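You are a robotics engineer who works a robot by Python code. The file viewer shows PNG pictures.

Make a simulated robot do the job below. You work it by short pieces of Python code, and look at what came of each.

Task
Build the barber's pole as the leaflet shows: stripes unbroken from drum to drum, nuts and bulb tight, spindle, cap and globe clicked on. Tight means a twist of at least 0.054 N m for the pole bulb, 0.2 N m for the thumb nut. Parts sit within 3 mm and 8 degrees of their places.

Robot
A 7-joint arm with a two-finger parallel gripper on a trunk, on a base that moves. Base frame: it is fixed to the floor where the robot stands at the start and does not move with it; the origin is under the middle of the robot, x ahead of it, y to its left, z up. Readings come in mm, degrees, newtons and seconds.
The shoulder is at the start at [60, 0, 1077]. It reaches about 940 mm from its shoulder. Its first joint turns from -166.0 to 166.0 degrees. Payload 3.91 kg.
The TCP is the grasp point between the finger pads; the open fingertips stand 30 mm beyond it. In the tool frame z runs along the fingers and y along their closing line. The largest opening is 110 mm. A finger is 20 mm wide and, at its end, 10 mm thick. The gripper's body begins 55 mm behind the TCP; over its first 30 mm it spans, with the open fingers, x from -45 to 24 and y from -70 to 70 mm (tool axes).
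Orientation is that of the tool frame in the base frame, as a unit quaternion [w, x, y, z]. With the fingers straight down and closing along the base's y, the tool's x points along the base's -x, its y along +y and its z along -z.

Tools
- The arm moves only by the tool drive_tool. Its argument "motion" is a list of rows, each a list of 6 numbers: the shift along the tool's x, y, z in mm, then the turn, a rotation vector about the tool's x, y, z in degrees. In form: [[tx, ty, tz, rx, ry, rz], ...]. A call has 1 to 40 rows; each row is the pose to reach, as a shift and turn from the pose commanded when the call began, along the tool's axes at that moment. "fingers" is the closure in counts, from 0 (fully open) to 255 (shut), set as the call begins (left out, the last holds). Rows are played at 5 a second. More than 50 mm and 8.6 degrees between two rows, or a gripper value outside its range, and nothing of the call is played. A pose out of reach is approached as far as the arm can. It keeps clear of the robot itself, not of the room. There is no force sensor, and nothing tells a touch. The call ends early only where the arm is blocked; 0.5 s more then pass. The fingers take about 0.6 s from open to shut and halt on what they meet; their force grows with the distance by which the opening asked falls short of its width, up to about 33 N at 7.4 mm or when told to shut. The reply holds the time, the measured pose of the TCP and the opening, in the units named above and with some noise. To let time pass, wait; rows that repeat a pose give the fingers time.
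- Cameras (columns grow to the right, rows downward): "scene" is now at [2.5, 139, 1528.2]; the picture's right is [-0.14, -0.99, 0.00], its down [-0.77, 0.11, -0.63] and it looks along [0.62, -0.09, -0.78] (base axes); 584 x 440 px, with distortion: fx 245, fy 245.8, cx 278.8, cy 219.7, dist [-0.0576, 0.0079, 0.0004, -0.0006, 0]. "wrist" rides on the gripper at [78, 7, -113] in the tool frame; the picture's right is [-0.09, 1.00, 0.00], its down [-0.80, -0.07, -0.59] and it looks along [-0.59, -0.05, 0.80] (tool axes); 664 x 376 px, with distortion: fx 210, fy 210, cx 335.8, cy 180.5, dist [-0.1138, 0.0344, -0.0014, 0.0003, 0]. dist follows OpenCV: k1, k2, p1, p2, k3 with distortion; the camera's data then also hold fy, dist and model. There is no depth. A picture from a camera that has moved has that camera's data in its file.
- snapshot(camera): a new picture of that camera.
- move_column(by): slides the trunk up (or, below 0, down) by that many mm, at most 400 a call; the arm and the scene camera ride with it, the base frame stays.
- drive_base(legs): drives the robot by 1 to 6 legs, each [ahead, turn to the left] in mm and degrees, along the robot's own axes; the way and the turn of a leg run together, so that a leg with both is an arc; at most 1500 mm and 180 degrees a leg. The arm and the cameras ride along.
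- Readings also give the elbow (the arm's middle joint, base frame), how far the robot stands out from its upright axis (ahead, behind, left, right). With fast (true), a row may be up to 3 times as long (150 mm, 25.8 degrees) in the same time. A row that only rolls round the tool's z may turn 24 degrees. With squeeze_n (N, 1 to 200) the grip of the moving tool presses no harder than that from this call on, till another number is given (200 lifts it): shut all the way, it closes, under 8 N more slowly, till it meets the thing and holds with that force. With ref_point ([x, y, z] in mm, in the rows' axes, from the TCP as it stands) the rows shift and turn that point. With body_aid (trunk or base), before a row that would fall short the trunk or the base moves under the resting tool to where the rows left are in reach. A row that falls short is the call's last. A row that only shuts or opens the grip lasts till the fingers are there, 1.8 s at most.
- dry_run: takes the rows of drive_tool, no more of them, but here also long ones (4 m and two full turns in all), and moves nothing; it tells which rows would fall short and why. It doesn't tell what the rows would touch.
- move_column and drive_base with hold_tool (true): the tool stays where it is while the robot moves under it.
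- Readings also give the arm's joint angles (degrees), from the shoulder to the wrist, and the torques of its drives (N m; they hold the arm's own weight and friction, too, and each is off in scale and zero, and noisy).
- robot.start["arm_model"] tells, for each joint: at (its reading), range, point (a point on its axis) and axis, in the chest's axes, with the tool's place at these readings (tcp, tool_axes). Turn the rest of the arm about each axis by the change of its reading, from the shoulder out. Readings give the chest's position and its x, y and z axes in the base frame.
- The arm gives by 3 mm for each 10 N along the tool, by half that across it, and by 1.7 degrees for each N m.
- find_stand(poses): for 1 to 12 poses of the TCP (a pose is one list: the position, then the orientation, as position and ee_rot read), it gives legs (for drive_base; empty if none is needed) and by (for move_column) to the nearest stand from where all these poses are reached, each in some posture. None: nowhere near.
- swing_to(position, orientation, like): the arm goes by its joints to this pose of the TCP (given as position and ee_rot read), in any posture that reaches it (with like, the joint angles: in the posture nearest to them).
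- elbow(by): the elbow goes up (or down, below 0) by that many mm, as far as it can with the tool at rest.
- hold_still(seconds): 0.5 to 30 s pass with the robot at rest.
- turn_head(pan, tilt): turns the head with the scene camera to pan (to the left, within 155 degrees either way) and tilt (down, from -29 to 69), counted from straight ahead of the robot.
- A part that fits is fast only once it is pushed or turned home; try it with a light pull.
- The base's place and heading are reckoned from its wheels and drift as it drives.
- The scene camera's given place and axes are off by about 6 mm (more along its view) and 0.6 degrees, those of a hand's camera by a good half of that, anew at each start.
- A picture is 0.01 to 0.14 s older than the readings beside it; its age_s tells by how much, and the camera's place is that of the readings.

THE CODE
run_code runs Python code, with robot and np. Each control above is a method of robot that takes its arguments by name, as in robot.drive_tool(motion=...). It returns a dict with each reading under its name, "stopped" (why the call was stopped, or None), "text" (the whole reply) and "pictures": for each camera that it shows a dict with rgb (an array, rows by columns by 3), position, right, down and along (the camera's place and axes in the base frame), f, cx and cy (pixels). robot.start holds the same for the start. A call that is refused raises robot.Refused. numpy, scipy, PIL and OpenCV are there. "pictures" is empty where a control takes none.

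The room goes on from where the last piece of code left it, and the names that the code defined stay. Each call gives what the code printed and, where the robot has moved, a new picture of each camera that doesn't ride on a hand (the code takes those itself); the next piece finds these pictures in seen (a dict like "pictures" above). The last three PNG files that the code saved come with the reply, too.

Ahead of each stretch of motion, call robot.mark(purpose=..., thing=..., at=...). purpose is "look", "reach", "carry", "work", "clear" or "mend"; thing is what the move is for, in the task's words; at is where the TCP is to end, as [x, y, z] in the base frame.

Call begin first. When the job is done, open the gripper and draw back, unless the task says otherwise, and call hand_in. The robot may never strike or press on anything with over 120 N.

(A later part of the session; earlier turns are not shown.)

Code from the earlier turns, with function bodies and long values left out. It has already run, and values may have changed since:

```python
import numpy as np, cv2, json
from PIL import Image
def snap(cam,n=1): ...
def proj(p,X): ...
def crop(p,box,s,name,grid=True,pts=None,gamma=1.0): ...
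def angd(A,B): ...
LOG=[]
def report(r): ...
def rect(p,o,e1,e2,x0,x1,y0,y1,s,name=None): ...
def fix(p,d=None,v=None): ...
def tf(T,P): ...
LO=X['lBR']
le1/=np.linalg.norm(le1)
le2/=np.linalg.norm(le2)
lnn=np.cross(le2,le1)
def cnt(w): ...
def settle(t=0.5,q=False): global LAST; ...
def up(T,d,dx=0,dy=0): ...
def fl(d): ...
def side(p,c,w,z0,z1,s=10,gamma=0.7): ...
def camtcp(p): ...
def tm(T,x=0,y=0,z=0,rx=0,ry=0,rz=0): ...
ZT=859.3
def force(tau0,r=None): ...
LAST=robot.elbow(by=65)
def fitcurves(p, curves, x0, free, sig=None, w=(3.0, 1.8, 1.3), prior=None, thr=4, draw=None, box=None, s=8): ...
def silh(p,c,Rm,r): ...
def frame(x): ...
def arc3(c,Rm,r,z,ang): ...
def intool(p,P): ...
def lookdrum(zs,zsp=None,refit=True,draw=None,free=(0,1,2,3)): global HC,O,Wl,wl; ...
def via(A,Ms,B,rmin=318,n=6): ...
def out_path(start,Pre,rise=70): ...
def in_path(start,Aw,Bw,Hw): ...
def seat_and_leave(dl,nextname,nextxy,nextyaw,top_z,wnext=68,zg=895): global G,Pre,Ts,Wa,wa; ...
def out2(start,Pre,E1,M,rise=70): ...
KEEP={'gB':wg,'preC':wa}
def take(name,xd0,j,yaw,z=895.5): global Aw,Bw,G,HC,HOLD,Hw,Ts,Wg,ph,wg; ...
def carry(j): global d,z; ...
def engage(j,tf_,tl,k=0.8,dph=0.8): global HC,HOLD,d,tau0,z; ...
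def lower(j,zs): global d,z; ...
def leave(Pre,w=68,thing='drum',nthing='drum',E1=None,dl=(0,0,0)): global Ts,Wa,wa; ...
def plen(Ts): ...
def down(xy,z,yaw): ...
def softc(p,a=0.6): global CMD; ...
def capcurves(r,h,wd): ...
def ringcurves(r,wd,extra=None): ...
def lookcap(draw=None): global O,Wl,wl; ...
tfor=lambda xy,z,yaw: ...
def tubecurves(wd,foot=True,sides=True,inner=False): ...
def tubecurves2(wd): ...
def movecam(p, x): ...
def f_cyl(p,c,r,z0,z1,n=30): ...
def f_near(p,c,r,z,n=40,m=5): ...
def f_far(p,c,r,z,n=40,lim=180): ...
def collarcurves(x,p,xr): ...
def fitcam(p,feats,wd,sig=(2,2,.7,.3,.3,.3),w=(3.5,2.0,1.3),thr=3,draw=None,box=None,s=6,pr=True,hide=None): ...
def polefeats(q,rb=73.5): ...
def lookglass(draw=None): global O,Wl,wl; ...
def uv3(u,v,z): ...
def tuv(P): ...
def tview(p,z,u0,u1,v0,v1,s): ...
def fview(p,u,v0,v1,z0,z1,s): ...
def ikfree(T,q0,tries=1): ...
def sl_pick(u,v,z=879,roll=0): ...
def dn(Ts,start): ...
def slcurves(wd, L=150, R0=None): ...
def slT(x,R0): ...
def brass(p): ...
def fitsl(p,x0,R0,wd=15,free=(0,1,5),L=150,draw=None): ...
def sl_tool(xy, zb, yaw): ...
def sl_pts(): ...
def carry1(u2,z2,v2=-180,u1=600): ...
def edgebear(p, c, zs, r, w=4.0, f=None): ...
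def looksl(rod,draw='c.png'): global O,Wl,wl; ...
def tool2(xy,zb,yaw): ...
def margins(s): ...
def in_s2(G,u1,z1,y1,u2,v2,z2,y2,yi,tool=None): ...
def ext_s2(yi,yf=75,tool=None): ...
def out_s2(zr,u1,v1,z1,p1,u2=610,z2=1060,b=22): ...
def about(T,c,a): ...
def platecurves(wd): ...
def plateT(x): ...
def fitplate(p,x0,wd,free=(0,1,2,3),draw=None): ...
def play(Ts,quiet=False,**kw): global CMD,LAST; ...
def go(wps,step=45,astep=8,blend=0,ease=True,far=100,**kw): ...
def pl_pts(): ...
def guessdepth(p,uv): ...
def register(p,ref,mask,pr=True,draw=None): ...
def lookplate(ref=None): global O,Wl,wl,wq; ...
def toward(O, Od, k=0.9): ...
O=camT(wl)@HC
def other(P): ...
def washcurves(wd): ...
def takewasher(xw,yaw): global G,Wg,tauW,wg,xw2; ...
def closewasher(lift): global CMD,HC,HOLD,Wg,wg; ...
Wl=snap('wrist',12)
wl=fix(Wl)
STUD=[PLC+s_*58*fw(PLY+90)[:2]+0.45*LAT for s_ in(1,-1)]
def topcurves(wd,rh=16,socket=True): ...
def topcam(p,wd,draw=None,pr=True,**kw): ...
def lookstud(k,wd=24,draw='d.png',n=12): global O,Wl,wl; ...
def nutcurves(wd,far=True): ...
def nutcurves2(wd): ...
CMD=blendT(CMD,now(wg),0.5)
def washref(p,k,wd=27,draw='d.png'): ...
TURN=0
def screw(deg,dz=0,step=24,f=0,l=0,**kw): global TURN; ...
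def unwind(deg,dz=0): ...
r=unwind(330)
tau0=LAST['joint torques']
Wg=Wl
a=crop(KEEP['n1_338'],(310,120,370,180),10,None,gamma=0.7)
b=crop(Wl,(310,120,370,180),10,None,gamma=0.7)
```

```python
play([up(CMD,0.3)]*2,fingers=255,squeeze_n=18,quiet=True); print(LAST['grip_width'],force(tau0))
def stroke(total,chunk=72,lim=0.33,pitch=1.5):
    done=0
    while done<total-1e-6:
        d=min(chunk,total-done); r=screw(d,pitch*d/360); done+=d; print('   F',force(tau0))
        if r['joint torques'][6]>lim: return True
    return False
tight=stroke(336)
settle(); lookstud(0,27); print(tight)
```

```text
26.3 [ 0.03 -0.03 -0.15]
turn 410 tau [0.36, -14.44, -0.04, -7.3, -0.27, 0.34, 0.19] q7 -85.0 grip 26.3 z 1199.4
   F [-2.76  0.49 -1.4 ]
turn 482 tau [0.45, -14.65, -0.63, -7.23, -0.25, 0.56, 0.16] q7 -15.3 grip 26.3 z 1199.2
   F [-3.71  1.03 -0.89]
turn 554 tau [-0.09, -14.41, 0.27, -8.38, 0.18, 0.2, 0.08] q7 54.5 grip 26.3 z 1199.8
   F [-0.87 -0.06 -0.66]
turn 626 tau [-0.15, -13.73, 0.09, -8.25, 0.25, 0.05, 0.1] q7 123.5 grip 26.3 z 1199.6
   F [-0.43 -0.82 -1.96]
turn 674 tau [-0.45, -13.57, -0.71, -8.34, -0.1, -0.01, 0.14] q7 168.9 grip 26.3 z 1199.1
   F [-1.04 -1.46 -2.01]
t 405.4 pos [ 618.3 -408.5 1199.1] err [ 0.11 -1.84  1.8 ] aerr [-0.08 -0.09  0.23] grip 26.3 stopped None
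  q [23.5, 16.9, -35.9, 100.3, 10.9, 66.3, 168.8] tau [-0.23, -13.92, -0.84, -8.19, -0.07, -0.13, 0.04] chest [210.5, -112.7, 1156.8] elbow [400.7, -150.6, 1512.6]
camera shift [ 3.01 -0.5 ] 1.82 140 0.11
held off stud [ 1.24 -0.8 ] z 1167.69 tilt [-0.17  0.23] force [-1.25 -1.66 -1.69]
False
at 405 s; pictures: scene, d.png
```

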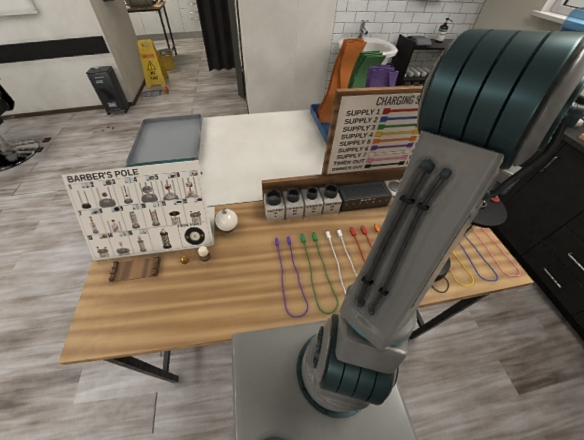

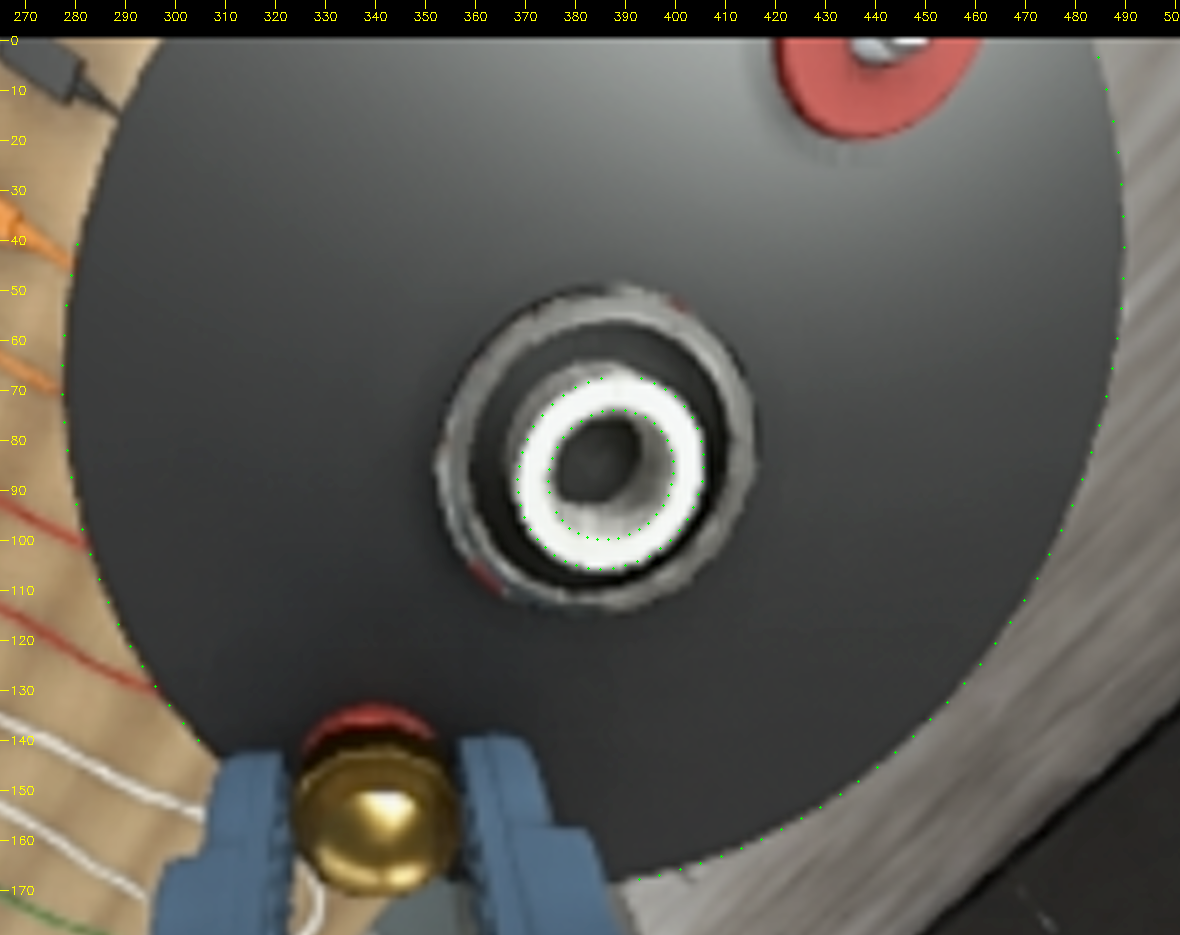

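```python
KEEP['n1_674']=Wl; KEEP['n1_open']=Wg
ims=[crop(KEEP[k],(320,125,360,178),8,None,gamma=0.6) for k in ('n1_338','n1_open','n1_674')]
Image.fromarray(np.hstack(ims)).save('c.png')
for k in ('n1_115','n1_230','n1_338','n1_open','n1_674'):
    im=KEEP[k]['rgb'].astype(float)[126:176,336:343].mean(1)
    print(k); print('  R',im[:22,0].round().astype(int)); print('  G',im[:22,1].round().astype(int)); print('  B',im[38:,2].round().astype(int))
```

```text
n1_115
  R [18 17 15 15 17 33 58 74 76 62 34 26 24 26 37 66 71 46 50 55 59 60]
  G [17 15 14 12  9 12 22 26 28 26 13 15 16 17 24 50 54 30 34 39 43 44]
  B [17 20 21 23 26 34 37 38 36 38 40 40]
n1_230
  R [ 31  25  22  22  26  44  72  87  86  80  79  76  75  76  83 136 130  53  68  89  98  98]
  G [ 26  22  20  19  16  19  28  30  29  31  41  44  45  46  54 111 110  35  48  65  72  72]
  B [ 31  23  23  22  20  33  87 138 114 115 117 117]
n1_338
  R [ 28  27  26  24  26  37  57  81 105  98  44  22  16  16  22  58  71  51  57  63  67  66]
  G [27 26 25 22 20 20 22 27 41 42  9  5  8  9 12 44 54 33 39 44 47 46]
  B [25 53 72 72 49 40 49 67 80 85 85 84]
n1_open
  R [ 28  28  28  26  25  26  32  56  83 115 145  79  30  18  16  20  53 102  71  62  70  77]
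  G [26 26 25 23 22 20 18 23 26 39 67 24  3  7  9 10 38 82 50 42 49 55]
  B [ 27  33  72 103 116  74  51  50  75  93 100 100]
n1_674
  R [ 28  28  27  26  25  25  33  59  95 124 131  71  29  18  18  31  56  82  63  60  67  71]
  G [27 26 26 24 23 21 18 23 32 43 52 18  3  7 10 21 41 64 44 42 47 50]
  B [19 30 62 80 77 50 34 40 81 90 90 88]
at 405 s; pictures: c.png
```

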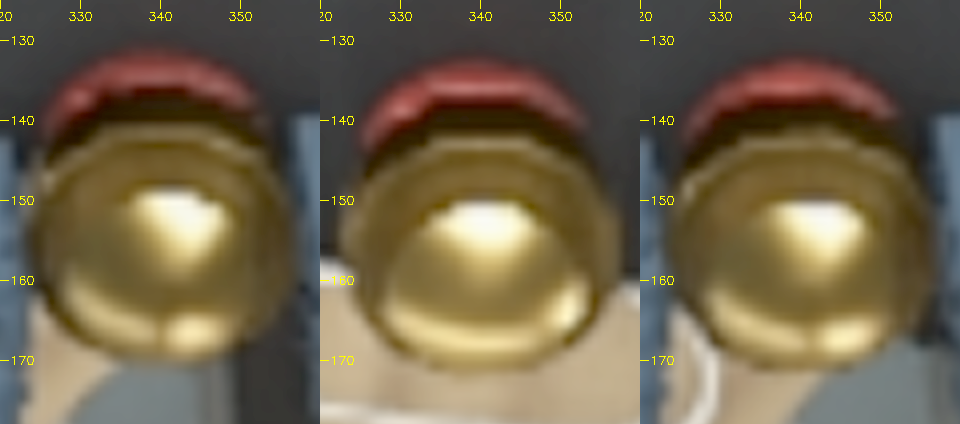

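```python
def nutview(P,zt,w=17,s=12,gamma=0.6):
    p=fix(P); T=camtcp(p); c=tf(T,[[0.3,0,zt]])[0]
    im=rect(p,c,T[:3,1],T[:3,0],-w,w,-w,w,s); return (255*(im/255.)**gamma).astype(np.uint8)
row1=np.hstack([nutview(KEEP[k],z) for k,z in (('gn1',21.8),('n1_115',21.8),('n1_230',21.8))])
row2=np.hstack([nutview(KEEP[k],z) for k,z in (('n1_338',21.8),('n1_open',20),('n1_674',20))])
Image.fromarray(np.vstack([row1,row2])).save('c.png')
print([k for k in KEEP]); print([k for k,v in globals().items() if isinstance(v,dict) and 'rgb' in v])
```

```text
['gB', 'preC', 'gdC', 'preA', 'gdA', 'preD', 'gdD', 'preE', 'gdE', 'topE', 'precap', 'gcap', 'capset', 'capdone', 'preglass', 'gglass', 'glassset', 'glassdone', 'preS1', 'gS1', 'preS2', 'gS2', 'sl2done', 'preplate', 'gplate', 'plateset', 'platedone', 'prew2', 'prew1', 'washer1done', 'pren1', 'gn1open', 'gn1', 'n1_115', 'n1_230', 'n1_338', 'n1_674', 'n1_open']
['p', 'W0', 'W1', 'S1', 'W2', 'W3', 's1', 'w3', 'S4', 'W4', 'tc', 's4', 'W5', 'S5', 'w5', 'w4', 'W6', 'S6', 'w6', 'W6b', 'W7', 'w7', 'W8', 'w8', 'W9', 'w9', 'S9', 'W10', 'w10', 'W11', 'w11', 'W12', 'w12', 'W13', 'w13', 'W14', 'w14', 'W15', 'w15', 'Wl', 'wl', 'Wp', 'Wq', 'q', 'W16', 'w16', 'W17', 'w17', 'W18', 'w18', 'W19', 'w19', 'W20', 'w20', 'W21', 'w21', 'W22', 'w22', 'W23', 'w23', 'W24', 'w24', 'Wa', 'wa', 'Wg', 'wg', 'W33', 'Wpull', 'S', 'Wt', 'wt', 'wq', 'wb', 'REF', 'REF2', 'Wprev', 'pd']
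at 405 s; pictures: c.png
```

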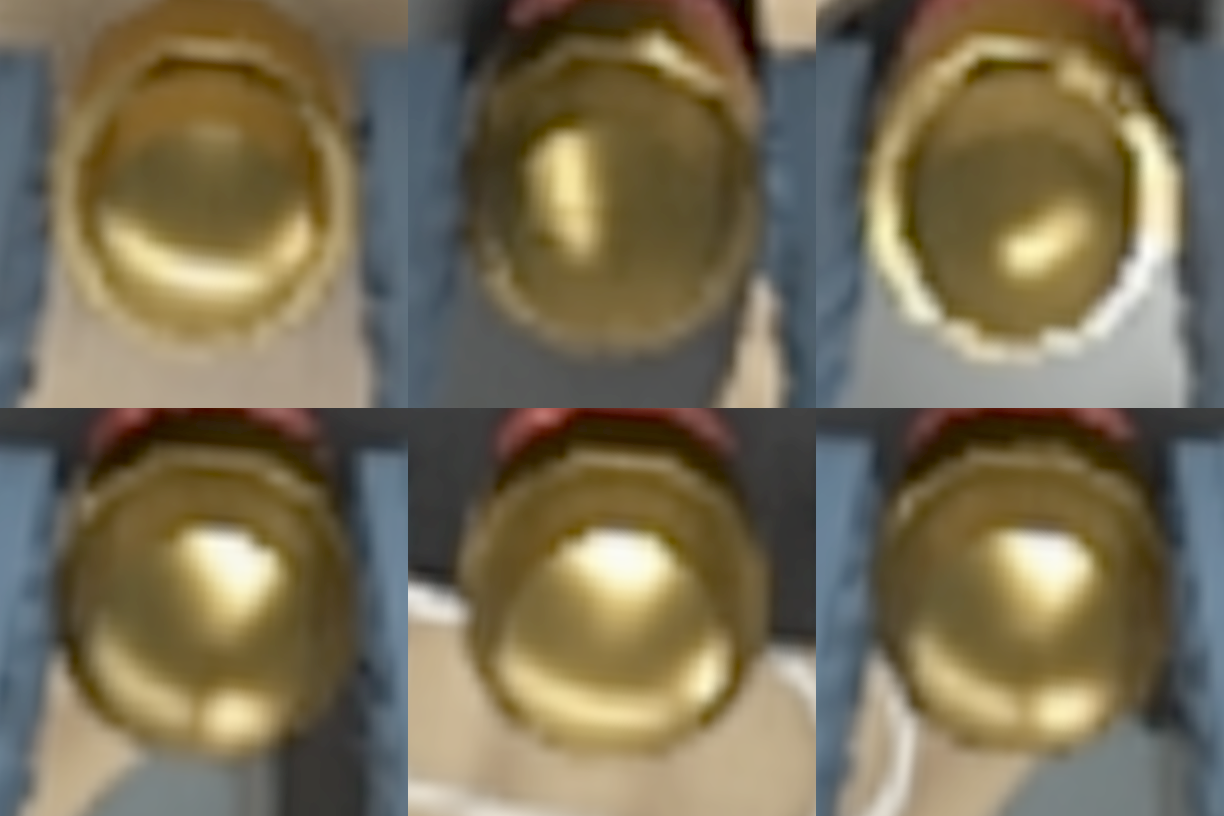

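```python
allp={**{k:v for k,v in globals().items() if isinstance(v,dict) and 'rgb' in v and k[0] in 'WS'},**KEEP}
def best(P,n=8):
    out=[]
    for k,v in allp.items():
        if 'position' not in v: continue
        try: p=fix(v)
        except Exception as e: continue
        d=P-p['position']; D=np.linalg.norm(d)
        if d@p['along']<0.4*D: continue
        uv=proj(p,P[None])[0]
        if 5<uv[0]<p['rgb'].shape[1]-5 and 5<uv[1]<p['rgb'].shape[0]-5: out.append((round(D),k,uv.round(),round(np.degrees(np.arcsin(-d[2]/D)))))
    return sorted(out,key=lambda t:t[0])[:n]
for t in best(np.array([589.5,363.7,ZT+8]),16): print(t)
print(LO,le1,le2,lnn)
for t in best(LO-le1*330+le2*60,16): print(t)
```

```text
Traceback (most recent call last):
  File "code241", line 13, in <module>
    for t in best(np.array([589.5,363.7,ZT+8]),16): print(t)
             ~~~~^^^^^^^^^^^^^^^^^^^^^^^^^^^^^^^^^
  File "code241", line 11, in best
    if 5<uv[0]<p['rgb'].shape[1]-5 and 5<uv[1]<p['rgb'].shape[0]-5: out.append((round(D),k,uv.round(),round(np.degrees(np.arcsin(-d[2]/D)))))
         ~~^^^
IndexError: invalid index to scalar variable.
at 405 s; pictures: none, as the robot has not moved
```

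```python
def best(P,n=8):
    out=[]
    for k,v in allp.items():
        if 'position' not in v: continue
        try: p=fix(v)
        except Exception as e: continue
        d=P-p['position']; D=np.linalg.norm(d)
        if d@p['along']<0.4*D: continue
        uv=np.array(proj(p,np.array([P,P]))).reshape(-1,2)[0]
        if 5<uv[0]<p['rgb'].shape[1]-5 and 5<uv[1]<p['rgb'].shape[0]-5: out.append((round(D),k,uv.round(),round(np.degrees(np.arcsin(-d[2]/D)))))
    return sorted(out,key=lambda t:t[0])[:n]
for t in best(np.array([589.5,363.7,ZT+8]),16): print(t)
print(LO,le1,le2,lnn)
for t in best(LO-le1*330+le2*60,16): print(t)
```

```text
(216, 'gS2', array([341., 366.]), 51)
(218, 'gS1', array([396., 361.]), 51)
(232, 'preS2', array([340., 314.]), 60)
(237, 'preS1', array([385., 311.]), 61)
(252, 'gdE', array([201., 162.]), 8)
(261, 'W2', array([180.,  12.]), 57)
(287, 'preE', array([223., 131.]), 15)
(293, 'gcap', array([307., 275.]), 28)
(294, 'gdD', array([106., 164.]), 7)
(309, 'gplate', array([197., 242.]), 29)
(315, 'precap', array([310., 249.]), 35)
(323, 'preD', array([145., 136.]), 13)
(332, 'preplate', array([216., 219.]), 36)
(369, 'gdC', array([286., 168.]), 5)
(397, 'gB', array([229., 171.]), 5)
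(409, 'preC', array([291., 149.]), 10)
[656.81 272.77 859.44] [ 0.22 -0.98  0.  ] [0.49 0.11 0.87] [ 0.85  0.19 -0.5 ]
(182, 'gS2', array([432.,  65.]), 43)
(189, 'gS1', array([495.,  47.]), 42)
(224, 'preS2', array([414.,  67.]), 44)
(226, 'preS1', array([462.,  56.]), 46)
(231, 'W2', array([439.,  89.]), 49)
(325, 'gdD', array([318., 192.]), -1)
(355, 'gdE', array([368., 190.]), -2)
(363, 'preD', array([321., 170.]), 5)
(373, 'gdA', array([217., 200.]), -1)
(386, 'prew1', array([159., 284.]), 19)
(391, 'preE', array([367., 167.]), 5)
(399, 'W3', array([369., 230.]), 29)
(400, 'preA', array([228., 174.]), 5)
(402, 'gB', array([363., 188.]), -1)
(418, 'gdC', array([418., 184.]), -1)
(435, 'gcap', array([432., 342.]), 13)
at 405 s; pictures: none, as the robot has not moved
```

```python
ims=[side(fix(KEEP[k]),[589.5,363.7],24,ZT-8,ZT+32,s=10) for k in ('gdE','preE','gdD')]
Image.fromarray(np.hstack(ims)).save('c.png')
def lview(k,a0,a1,b0,b1,s):
    return rect(fix(allp[k]),LO,le1,le2,a0,a1,b0,b1,s)
Image.fromarray(lview('preS2',-430,0,0,300,3.2)).save('d.png')
Image.fromarray(lview('W2',-430,0,0,300,3.2)).save('e.png')
```

```text
at 405 s; pictures: c.png, d.png, e.png
```

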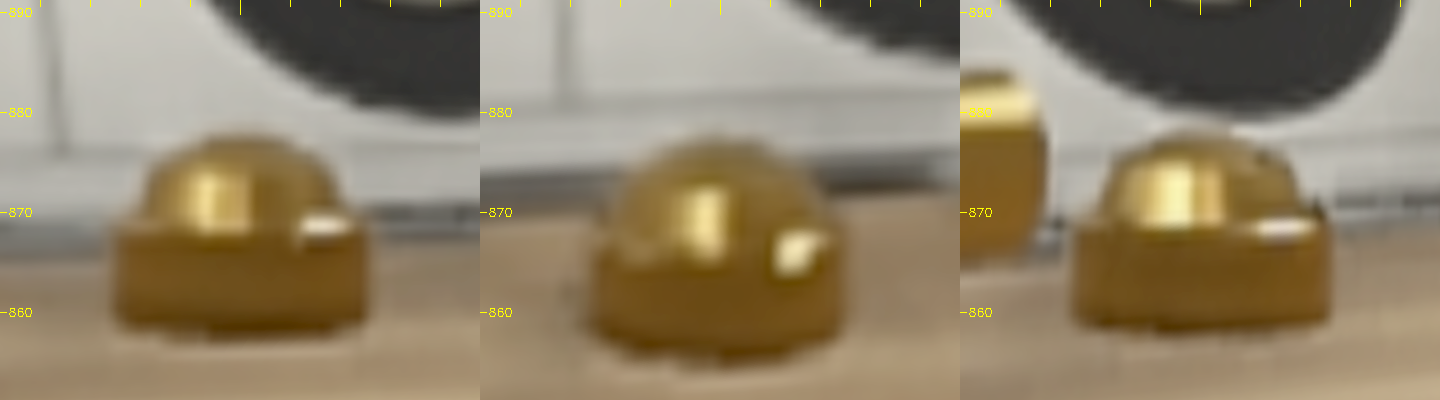

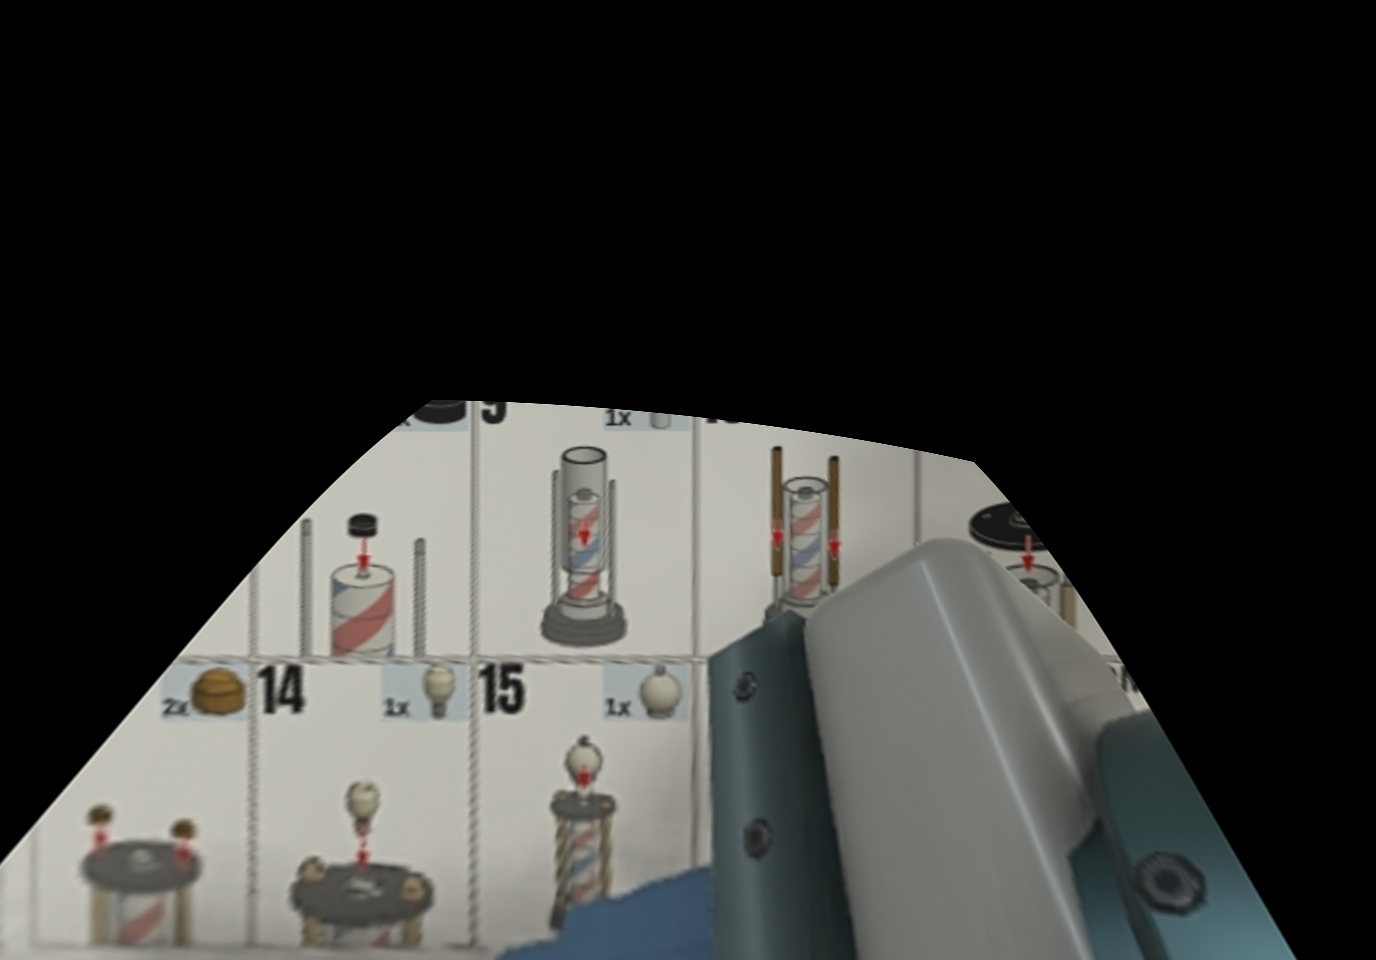

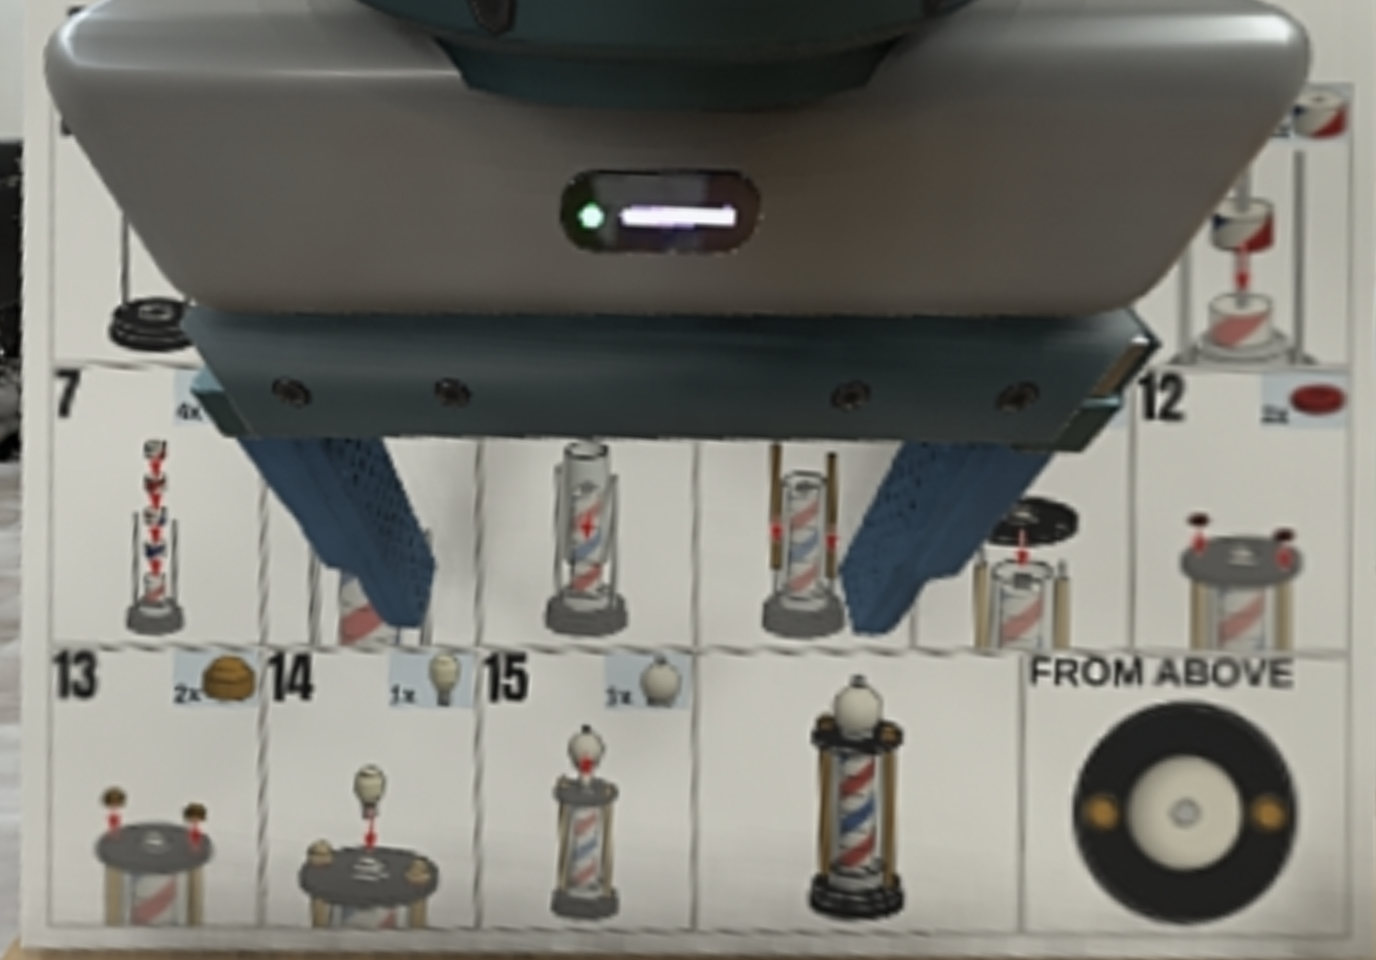

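```python
def taus(n=4):
    return np.mean([robot.hold_still(seconds=0.5)['joint torques'] for _ in range(n)],0)
tauP=LAST['joint torques']; z0=O[2,3]
play([up(CMD,3.0)]*2,quiet=True); settle(); print('force',force(tauP)); lookstud(0,27); print('rise',O[2,3]-z0)
KEEP['n1_pull']=Wl
Image.fromarray(np.hstack([crop(KEEP[k],(320,125,360,178),10,None,gamma=0.6) for k in ('n1_674','n1_pull')])).save('c.png')
```

```text
t 406.4 pos [ 618.4 -408.4 1199.1] err [ 0.21 -1.74 -1.2 ] aerr [-0.19 -0.05  0.23] grip 26.3 stopped None
  q [23.3, 16.8, -35.9, 100.4, 10.8, 66.2, 168.9] tau [-1.05, -16.28, -0.58, -9.57, 0.22, 0.18, 0.09] chest [210.7, -113.2, 1156.8] elbow [401.0, -150.5, 1510.9]
force [0.61 2.09 5.65]
camera shift [ 2.95 -0.52] 1.74 140 0.18
held off stud [ 1.23 -0.81] z 1167.69 tilt [-0.15  0.26] force [-0.64  0.43  3.96]
rise 0.00703355182940868
at 406 s; pictures: scene, d.png, c.png
```

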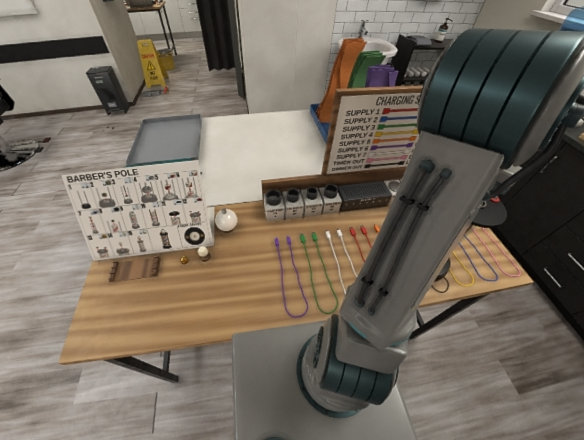

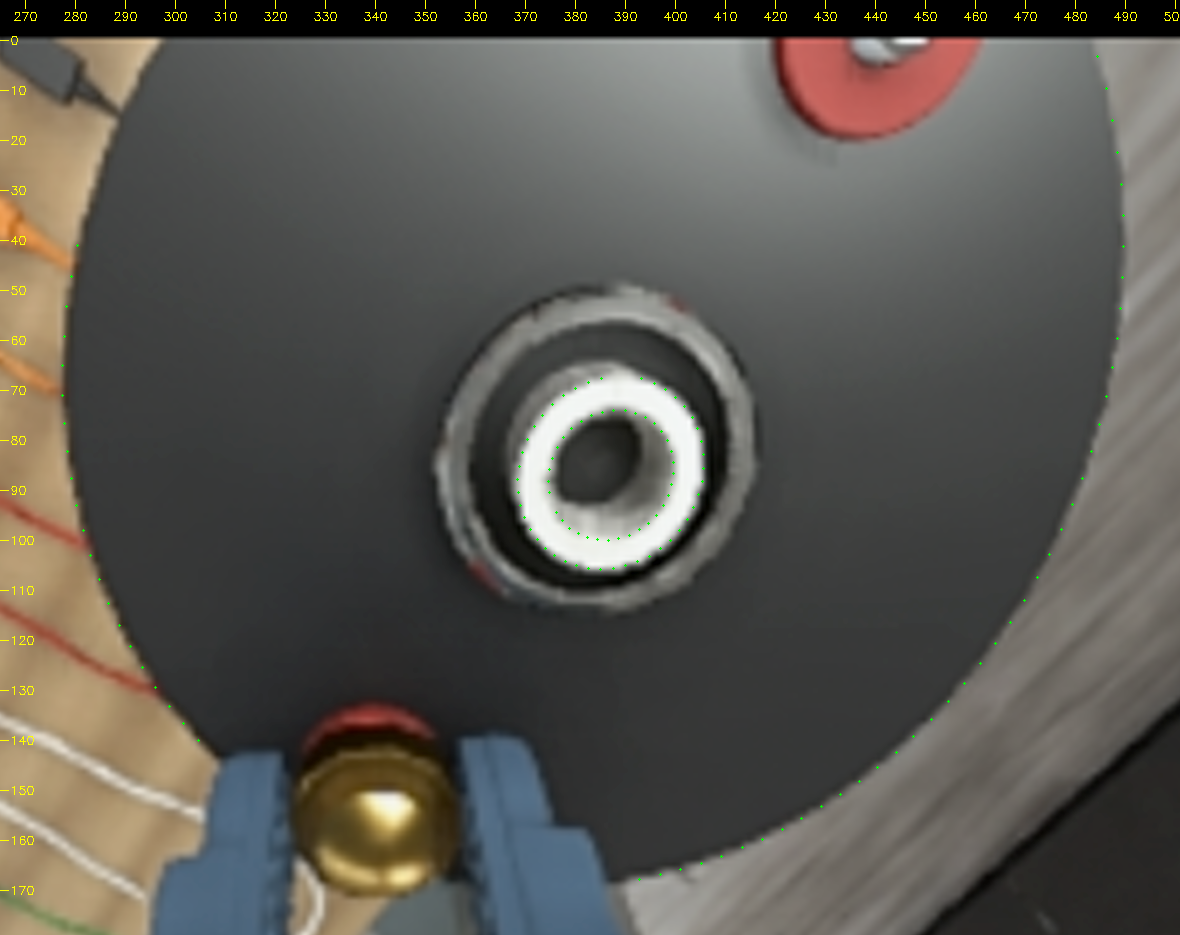

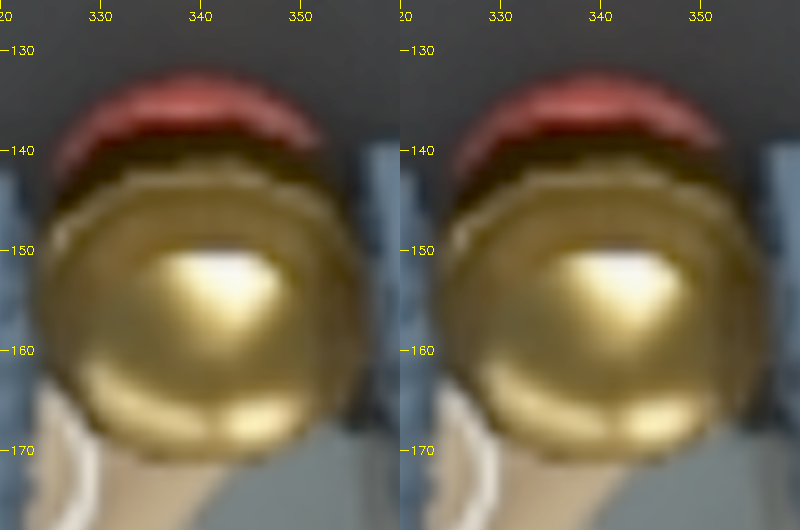

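```python
B=CMD.copy()
r=play([up(tm(B,rz=2.6*k/4),-2.2*min(k/2,1)) for k in range(1,5)],quiet=True); TURN+=2.6
print(r['joint torques'],r['joint angles'],r['t']); report(r)
settle(); print(force(tau0))
```

```text
[-0.98, -15.69, -0.77, -9.44, 0.32, -0.26, 0.15] [24.9, 16.6, -34.1, 100.2, 10.2, 66.2, 171.9] 407.4
t 407.4 pos [ 618.4 -408.4 1199.1] err [ 0.21 -1.74  1.  ] aerr [-0.3  -0.01  0.3 ] grip 26.3 stopped None
  q [24.9, 16.6, -34.1, 100.2, 10.2, 66.2, 171.9] tau [-0.98, -15.69, -0.77, -9.44, 0.32, -0.26, 0.15] chest [210.5, -112.7, 1156.6] elbow [397.0, -153.3, 1510.9]
t 407.9 pos [ 618.4 -408.4 1199.1] err [ 0.21 -1.74  1.  ] aerr [-0.3  -0.01  0.3 ] grip 26.3 stopped None
  q [24.9, 16.6, -34.1, 100.2, 10.2, 66.2, 172.0] tau [-0.4, -15.29, -0.81, -9.5, 0.09, -0.28, 0.15] chest [210.5, -112.8, 1156.6] elbow [400.0, -153.0, 1509.4]
[-0.4  -2.02  1.63]
at 408 s; pictures: scene
```

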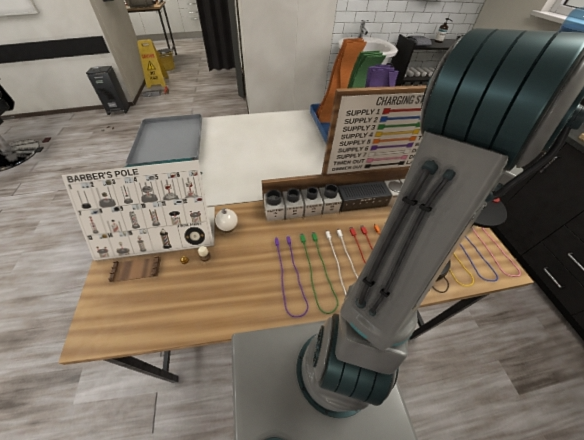

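```python
prev=None
for c,r in LOG:
    if prev is not None:
        pc,pr=prev; d=c[:3,3]-pc[:3,3]
        if np.linalg.norm(d)<16 and abs(d[2])>0.5 and angd(c,pc)<5:
            dm=np.array(r['position'])-np.array(pr['position'])
            F=force(pr['joint torques'],r)
            print('t %.0f'%r['t'],'cmd dz %.1f'%d[2],'meas dz %.1f'%dm[2],'dF %.1f'%F[2],'grip',pr['grip_width'],r['grip_width'],'tau7',r['joint torques'][6],'z',r['position'][2])
    prev=(c,r)
```

```text
t 26 cmd dz -1.0 meas dz -3.5 dF -0.4 grip 60.6 60.6 tau7 0.11 z 893.5
t 33 cmd dz -1.0 meas dz 0.0 dF -1.6 grip 40.9 40.9 tau7 0.08 z 934.3
t 38 cmd dz 3.1 meas dz 1.3 dF -1.1 grip 30.1 30.1 tau7 0.09 z 929.4
t 43 cmd dz -13.0 meas dz -11.5 dF -1.9 grip 9.7 9.7 tau7 0.13 z 1001.6
t 45 cmd dz -7.0 meas dz -7.9 dF 0.8 grip 9.7 9.7 tau7 0.18 z 993.7
t 46 cmd dz -9.0 meas dz -1.1 dF -22.3 grip 9.7 9.7 tau7 0.1 z 992.6
t 47 cmd dz -7.0 meas dz -1.7 dF -13.9 grip 9.7 9.9 tau7 0.11 z 990.9
t 50 cmd dz -5.0 meas dz -3.8 dF -1.2 grip 9.7 9.7 tau7 0.23 z 991.6
t 61 cmd dz -2.7 meas dz -1.8 dF -1.4 grip 81.6 81.5 tau7 0.07 z 916.2
t 76 cmd dz -12.0 meas dz -13.0 dF -0.7 grip 70.8 70.8 tau7 0.07 z 955.8
t 91 cmd dz -15.0 meas dz -14.2 dF -0.4 grip 54.1 54.1 tau7 0.14 z 1143.7
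t 94 cmd dz -0.6 meas dz -2.6 dF -2.6 grip 54.1 54.1 tau7 0.15 z 968.8
t 106 cmd dz -1.6 meas dz 1.1 dF -1.8 grip 63.0 54.5 tau7 0.12 z 895.9
t 119 cmd dz -2.8 meas dz -3.6 dF -0.8 grip 54.5 54.5 tau7 0.11 z 1002.2
t 220 cmd dz -11.5 meas dz -10.1 dF -0.7 grip 24.7 24.7 tau7 0.1 z 1163.9
t 222 cmd dz -13.0 meas dz -3.7 dF -21.3 grip 24.7 24.7 tau7 0.05 z 1160.2
t 224 cmd dz -5.0 meas dz -0.3 dF -9.2 grip 24.7 24.7 tau7 0.13 z 1159.9
t 227 cmd dz -5.8 meas dz -2.3 dF -8.3 grip 24.7 24.7 tau7 0.1 z 1160.2
t 236 cmd dz 1.0 meas dz 0.2 dF 3.2 grip 102.0 81.9 tau7 0.1 z 1064.0
t 246 cmd dz -15.5 meas dz -17.2 dF 0.5 grip 81.9 81.9 tau7 0.16 z 1132.7
t 248 cmd dz -4.0 meas dz -0.3 dF -4.2 grip 81.9 81.9 tau7 0.09 z 1132.4
t 258 cmd dz -1.5 meas dz -0.3 dF 1.3 grip 30.9 30.9 tau7 0.06 z 899.1
t 267 cmd dz -10.0 meas dz -9.9 dF 0.1 grip 15.5 15.5 tau7 0.06 z 1306.4
t 276 cmd dz -1.2 meas dz -0.9 dF -0.4 grip 15.0 28.3 tau7 0.14 z 1038.6
t 284 cmd dz -0.8 meas dz -2.0 dF -1.1 grip 24.9 24.9 tau7 0.09 z 898.0
t 295 cmd dz -15.1 meas dz -14.7 dF -0.7 grip 15.6 15.6 tau7 0.06 z 1303.7
t 317 cmd dz -1.7 meas dz 0.0 dF -9.4 grip 56.6 56.6 tau7 0.04 z 902.8
t 325 cmd dz -1.9 meas dz -1.0 dF -0.6 grip 43.6 43.6 tau7 0.07 z 1220.3
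t 327 cmd dz -9.0 meas dz -8.6 dF -0.1 grip 43.6 43.6 tau7 0.12 z 1211.7
t 330 cmd dz -5.5 meas dz -3.7 dF -4.3 grip 43.6 43.6 tau7 0.11 z 1190.3
t 331 cmd dz -3.5 meas dz 0.0 dF -7.5 grip 43.6 43.6 tau7 0.04 z 1190.3
t 339 cmd dz 0.6 meas dz -0.1 dF 3.7 grip 38.3 22.9 tau7 0.15 z 891.0
t 344 cmd dz -9.5 meas dz -11.1 dF 0.7 grip 22.9 22.9 tau7 0.08 z 1197.6
t 345 cmd dz -9.2 meas dz -7.2 dF -0.9 grip 22.9 22.9 tau7 0.16 z 1190.4
t 356 cmd dz -0.9 meas dz 0.0 dF -2.0 grip 38.0 23.3 tau7 0.11 z 890.3
t 365 cmd dz -6.3 meas dz -6.0 dF -1.0 grip 23.3 23.3 tau7 0.13 z 1203.4
t 366 cmd dz -7.5 meas dz -6.6 dF -1.1 grip 23.3 23.3 tau7 0.16 z 1196.8
t 367 cmd dz -7.3 meas dz -6.4 dF -4.0 grip 23.3 23.3 tau7 0.11 z 1190.4
t 368 cmd dz 1.5 meas dz -0.3 dF 5.7 grip 23.3 35.3 tau7 0.09 z 1190.1
t 378 cmd dz -0.8 meas dz 0.1 dF -0.9 grip 42.0 26.0 tau7 0.13 z 892.2
t 387 cmd dz -6.5 meas dz -7.1 dF 0.5 grip 26.1 26.1 tau7 0.08 z 1205.5
t 388 cmd dz -6.5 meas dz -3.6 dF -10.6 grip 26.1 26.1 tau7 0.06 z 1201.9
t 395 cmd dz 2.6 meas dz -1.7 dF 7.6 grip 26.0 38.1 tau7 0.13 z 1198.8
t 406 cmd dz 3.0 meas dz 0.0 dF 5.6 grip 26.3 26.3 tau7 0.08 z 1199.1
t 407 cmd dz -2.2 meas dz 0.0 dF -1.2 grip 26.3 26.3 tau7 0.15 z 1199.1
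at 408 s; pictures: none, as the robot has not moved
```

```python
B=CMD.copy()
play([up(tm(B,rz=-1),2.2),up(tm(B,rz=-2),4.4)],quiet=True); TURN-=2; settle(); print('force',force(tauP)); lookstud(0,27); print('rise',O[2,3]-z0)
KEEP['n1_pull2']=Wl
Image.fromarray(np.hstack([crop(KEEP[k],(320,125,360,178),10,None,gamma=0.6) for k in ('n1_674','n1_pull2')])).save('c.png')
```

```text
t 409.1 pos [ 618.5 -408.5 1199.2] err [ 0.31 -1.84 -3.3 ] aerr [-0.15  0.06  0.11] grip 26.3 stopped None
  q [25.0, 16.5, -33.8, 100.2, 10.0, 66.4, 170.3] tau [-1.14, -20.15, -0.96, -13.31, 0.36, -0.15, 0.1] chest [211.6, -114.2, 1157.6] elbow [400.0, -152.8, 1513.0]
force [ 1.86  0.79 15.2 ]
camera shift [ 1.87 -0.98] 1.33 141 0.2
held off stud [ 1.23 -0.85] z 1167.78 tilt [-0.01  0.08] force [ 0.62 -0.88 13.48]
rise 0.09323022188914365
at 409 s; pictures: scene, d.png, c.png
```

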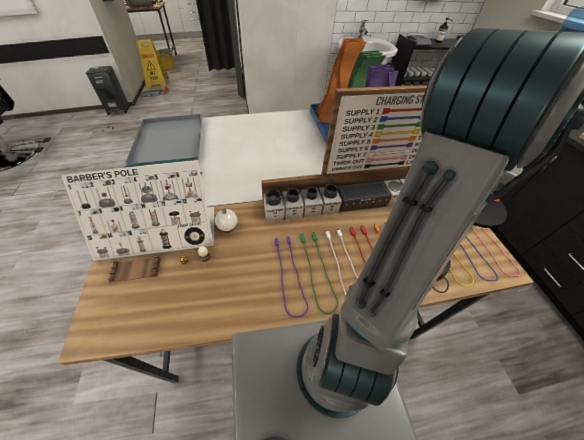

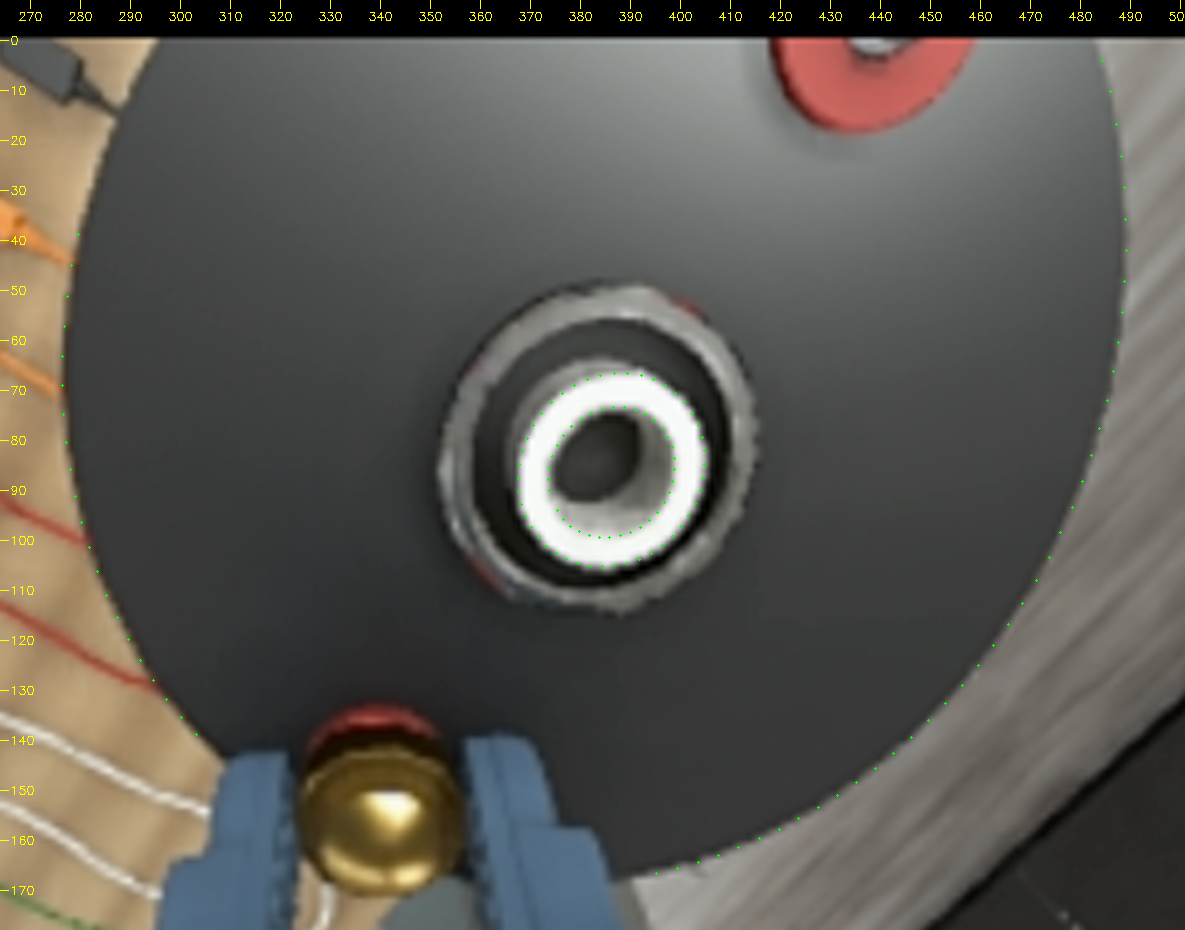

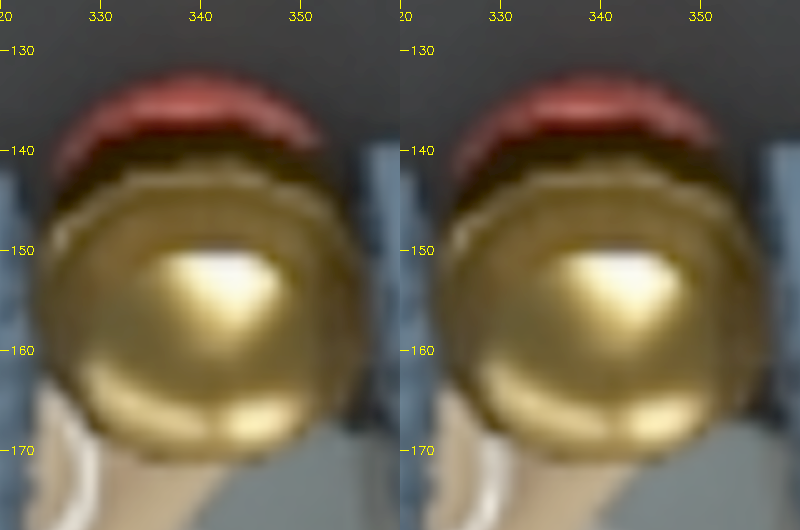

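```python
def nutout(wd):
  # x: foot centre, r, h ; near bottom arc and far top arc
  def curves(x,p,xr):
    c,Rm=frame(x); xm=x if xr is None else xr; a0,ha,dz=silh(p,*frame(xm),13); out=[]
    an=np.linspace(-50,50,60)+a0; out.append((*arc3(c,Rm,x[6],0.3,an),np.ones(60,bool)))
    an=np.linspace(125,235,60)+a0; out.append((*arc3(c,Rm,x[6],x[7],an),np.ones(60,bool)))
    return out
  return curves
def washout():
  def curves(x,p,xr):
    c,Rm=frame(x); xm=x if xr is None else xr; a0,ha,dz=silh(p,*frame(xm),12)
    return [(*arc3(c,Rm,11.9,0.3,a0+np.linspace(-45,45,60)),np.ones(60,bool))]
  return curves
def red(p):
    im=p['rgb'].astype(float); f=np.clip((im[...,0]-im[...,1]*1.2)*3+30,0,255); q=dict(p); q['rgb']=np.repeat(f[...,None],3,2).astype(np.uint8); return q
for k in ('n1_115','n1_338','n1_open','n1_674','n1_pull','n1_pull2'):
    p=topcam(KEEP[k],38 if 'open' in k else 27,pr=False); Tc=camtcp(p)
    a,n,e=fitcurves(p,nutout(27),[*STUD[0],1169.5,0,0,0,13.2,9.5],(0,1),w=(2.5,1.2),draw='d.png' if k=='n1_674' else None,s=14)
    b,n2,e2=fitcurves(red(p),washout(),[*STUD[0],1160.2,0,0,0],(0,1),w=(2,1.2),draw='e.png' if k=='n1_674' else None,s=14)
    u=-Tc[:2,0]
    print(k,'tcp',fl(Tc[:2,3]-STUD[0]),'%.2f'%Tc[2,3],'nut',fl(a[:2]-STUD[0]),'away %.2f'%((a[:2]-STUD[0])@u),n,round(e,2),'washer',fl(b[:2]-STUD[0]),'away %.2f'%((b[:2]-STUD[0])@u),n2)
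```

```text
n1_115 tcp [0.17 0.34] 1202.32 nut [0.29 0.49] away 0.24 106 0.2 washer [-0.24  0.76] away -0.32 60
n1_338 tcp [ 0.85 -0.11] 1201.49 nut [ 0.82 -0.41] away -0.84 97 0.2 washer [ 1.53 -0.21] away -1.15 60
n1_open tcp [ 0.8  -0.51] 1199.56 nut [ 0.81 -0.7 ] away -0.83 120 0.27 washer [ 1.13 -0.46] away -0.66 60
n1_674 tcp [ 0.89 -0.46] 1199.48 nut [ 1.23 -0.75] away -1.31 92 0.37 washer [ 1.07 -0.67] away -1.16 60
n1_pull tcp [ 0.9  -0.46] 1199.49 nut [ 1.12 -0.84] away -1.33 90 0.37 washer [ 1.11 -0.65] away -1.16 60
n1_pull2 tcp [ 0.98 -0.59] 1199.58 nut [ 1.23 -0.76] away -1.32 108 0.36 washer [ 1.09 -0.63] away -1.13 60
at 409 s; pictures: d.png, e.png
```

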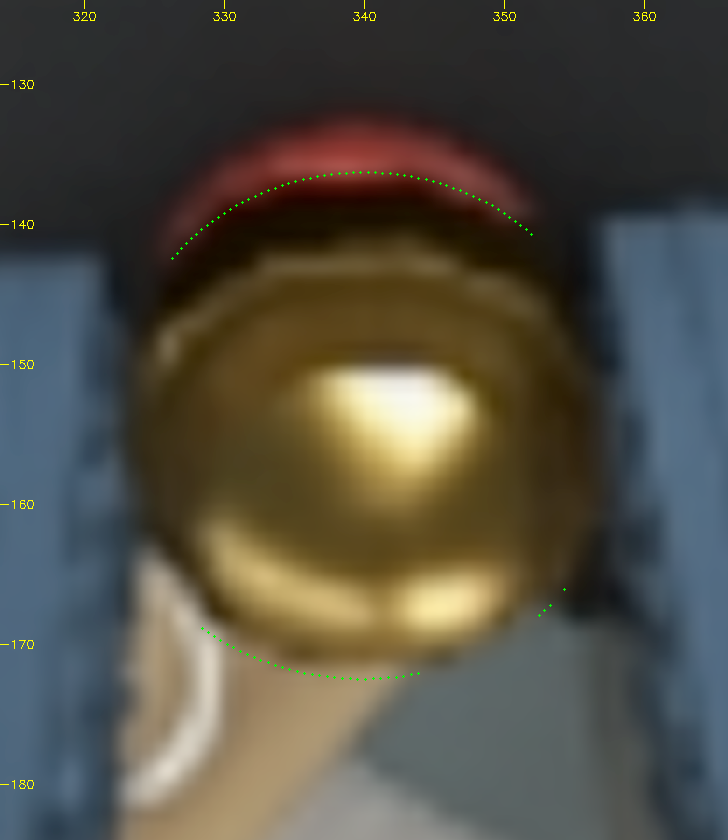

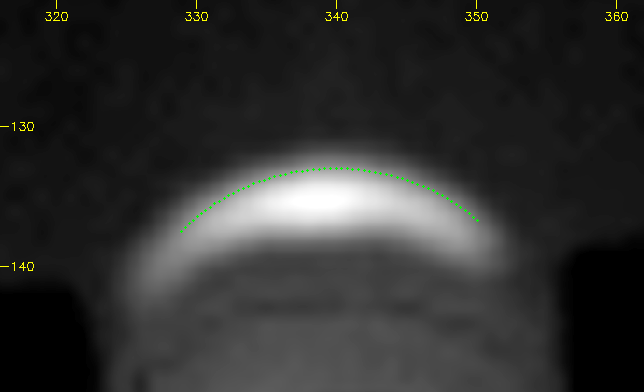

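```python
def nutz(k,P,wd):
    p=topcam(P,wd,pr=False); Tc=camtcp(p)
    a,n,e=fitcurves(p,nutout(27),[*STUD[k],1169.5,0,0,0,13.2,9.5],(0,1),w=(3,2,1.2),draw='d.png',s=14)
    u=-Tc[:2,0]; aw=(a[:2]-STUD[k])@u
    print('tcp',fl(Tc[:2,3]-STUD[k]),'%.2f'%Tc[2,3],'nut',fl(a[:2]-STUD[k]),'away %.2f'%aw,n,round(e,2),'nut in tool',intool(p,a[:3])); return p,a
def regrip(deg=336,dz=0,sq=18,look=None):
    global tau0
    play([up(CMD,dz)]*2,fingers=cnt(38),quiet=True); assert LAST['grip_width']>33
    r=unwind(deg); tau0=r['joint torques']; print('q7',r['joint angles'][6],'pos',r['position'])
    if look is not None: nutz(look,snap('wrist',6),38)
    play([CMD]*2,fingers=255,squeeze_n=sq,quiet=True); print('closed',LAST['grip_width'],force(tau0))
play([up(CMD,-4.2)],quiet=True); print(force(tauP))
regrip(338,0,look=0)
tight=stroke(336,chunk=168,pitch=1.25); print(tight)
Wl=snap('wrist',12); nutz(0,Wl,27); KEEP['n1_s3']=Wl
```

```text
[ 3.7  -2.1   4.11]
q7 -155.6 pos [617.9, -406.9, 1199.9]
tcp [ 0.51 -0.79] 1199.90 nut [ 0.75 -1.17] away -1.30 118 0.44 nut in tool [ 0.58 -0.16 30.39]
closed 26.8 [-0.21 -0.77 -0.8 ]
turn 842.6 tau [-0.3, -14.56, 0.07, -8.16, -0.2, -0.06, 0.15] q7 6.2 grip 26.8 z 1198.8
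   F [-1.32 -0.99 -0.8 ]
turn 1010.6 tau [-0.58, -14.76, -0.75, -9.17, 0.12, -0.09, 0.12] q7 168.0 grip 26.7 z 1198.5
   F [-0.76 -1.59  0.71]
False
tcp [ 1.14 -0.74] 1198.79 nut [ 0.89 -1.65] away -1.85 79 0.33 nut in tool [ 0.59  0.78 29.29]
at 418 s; pictures: scene, d.png
```

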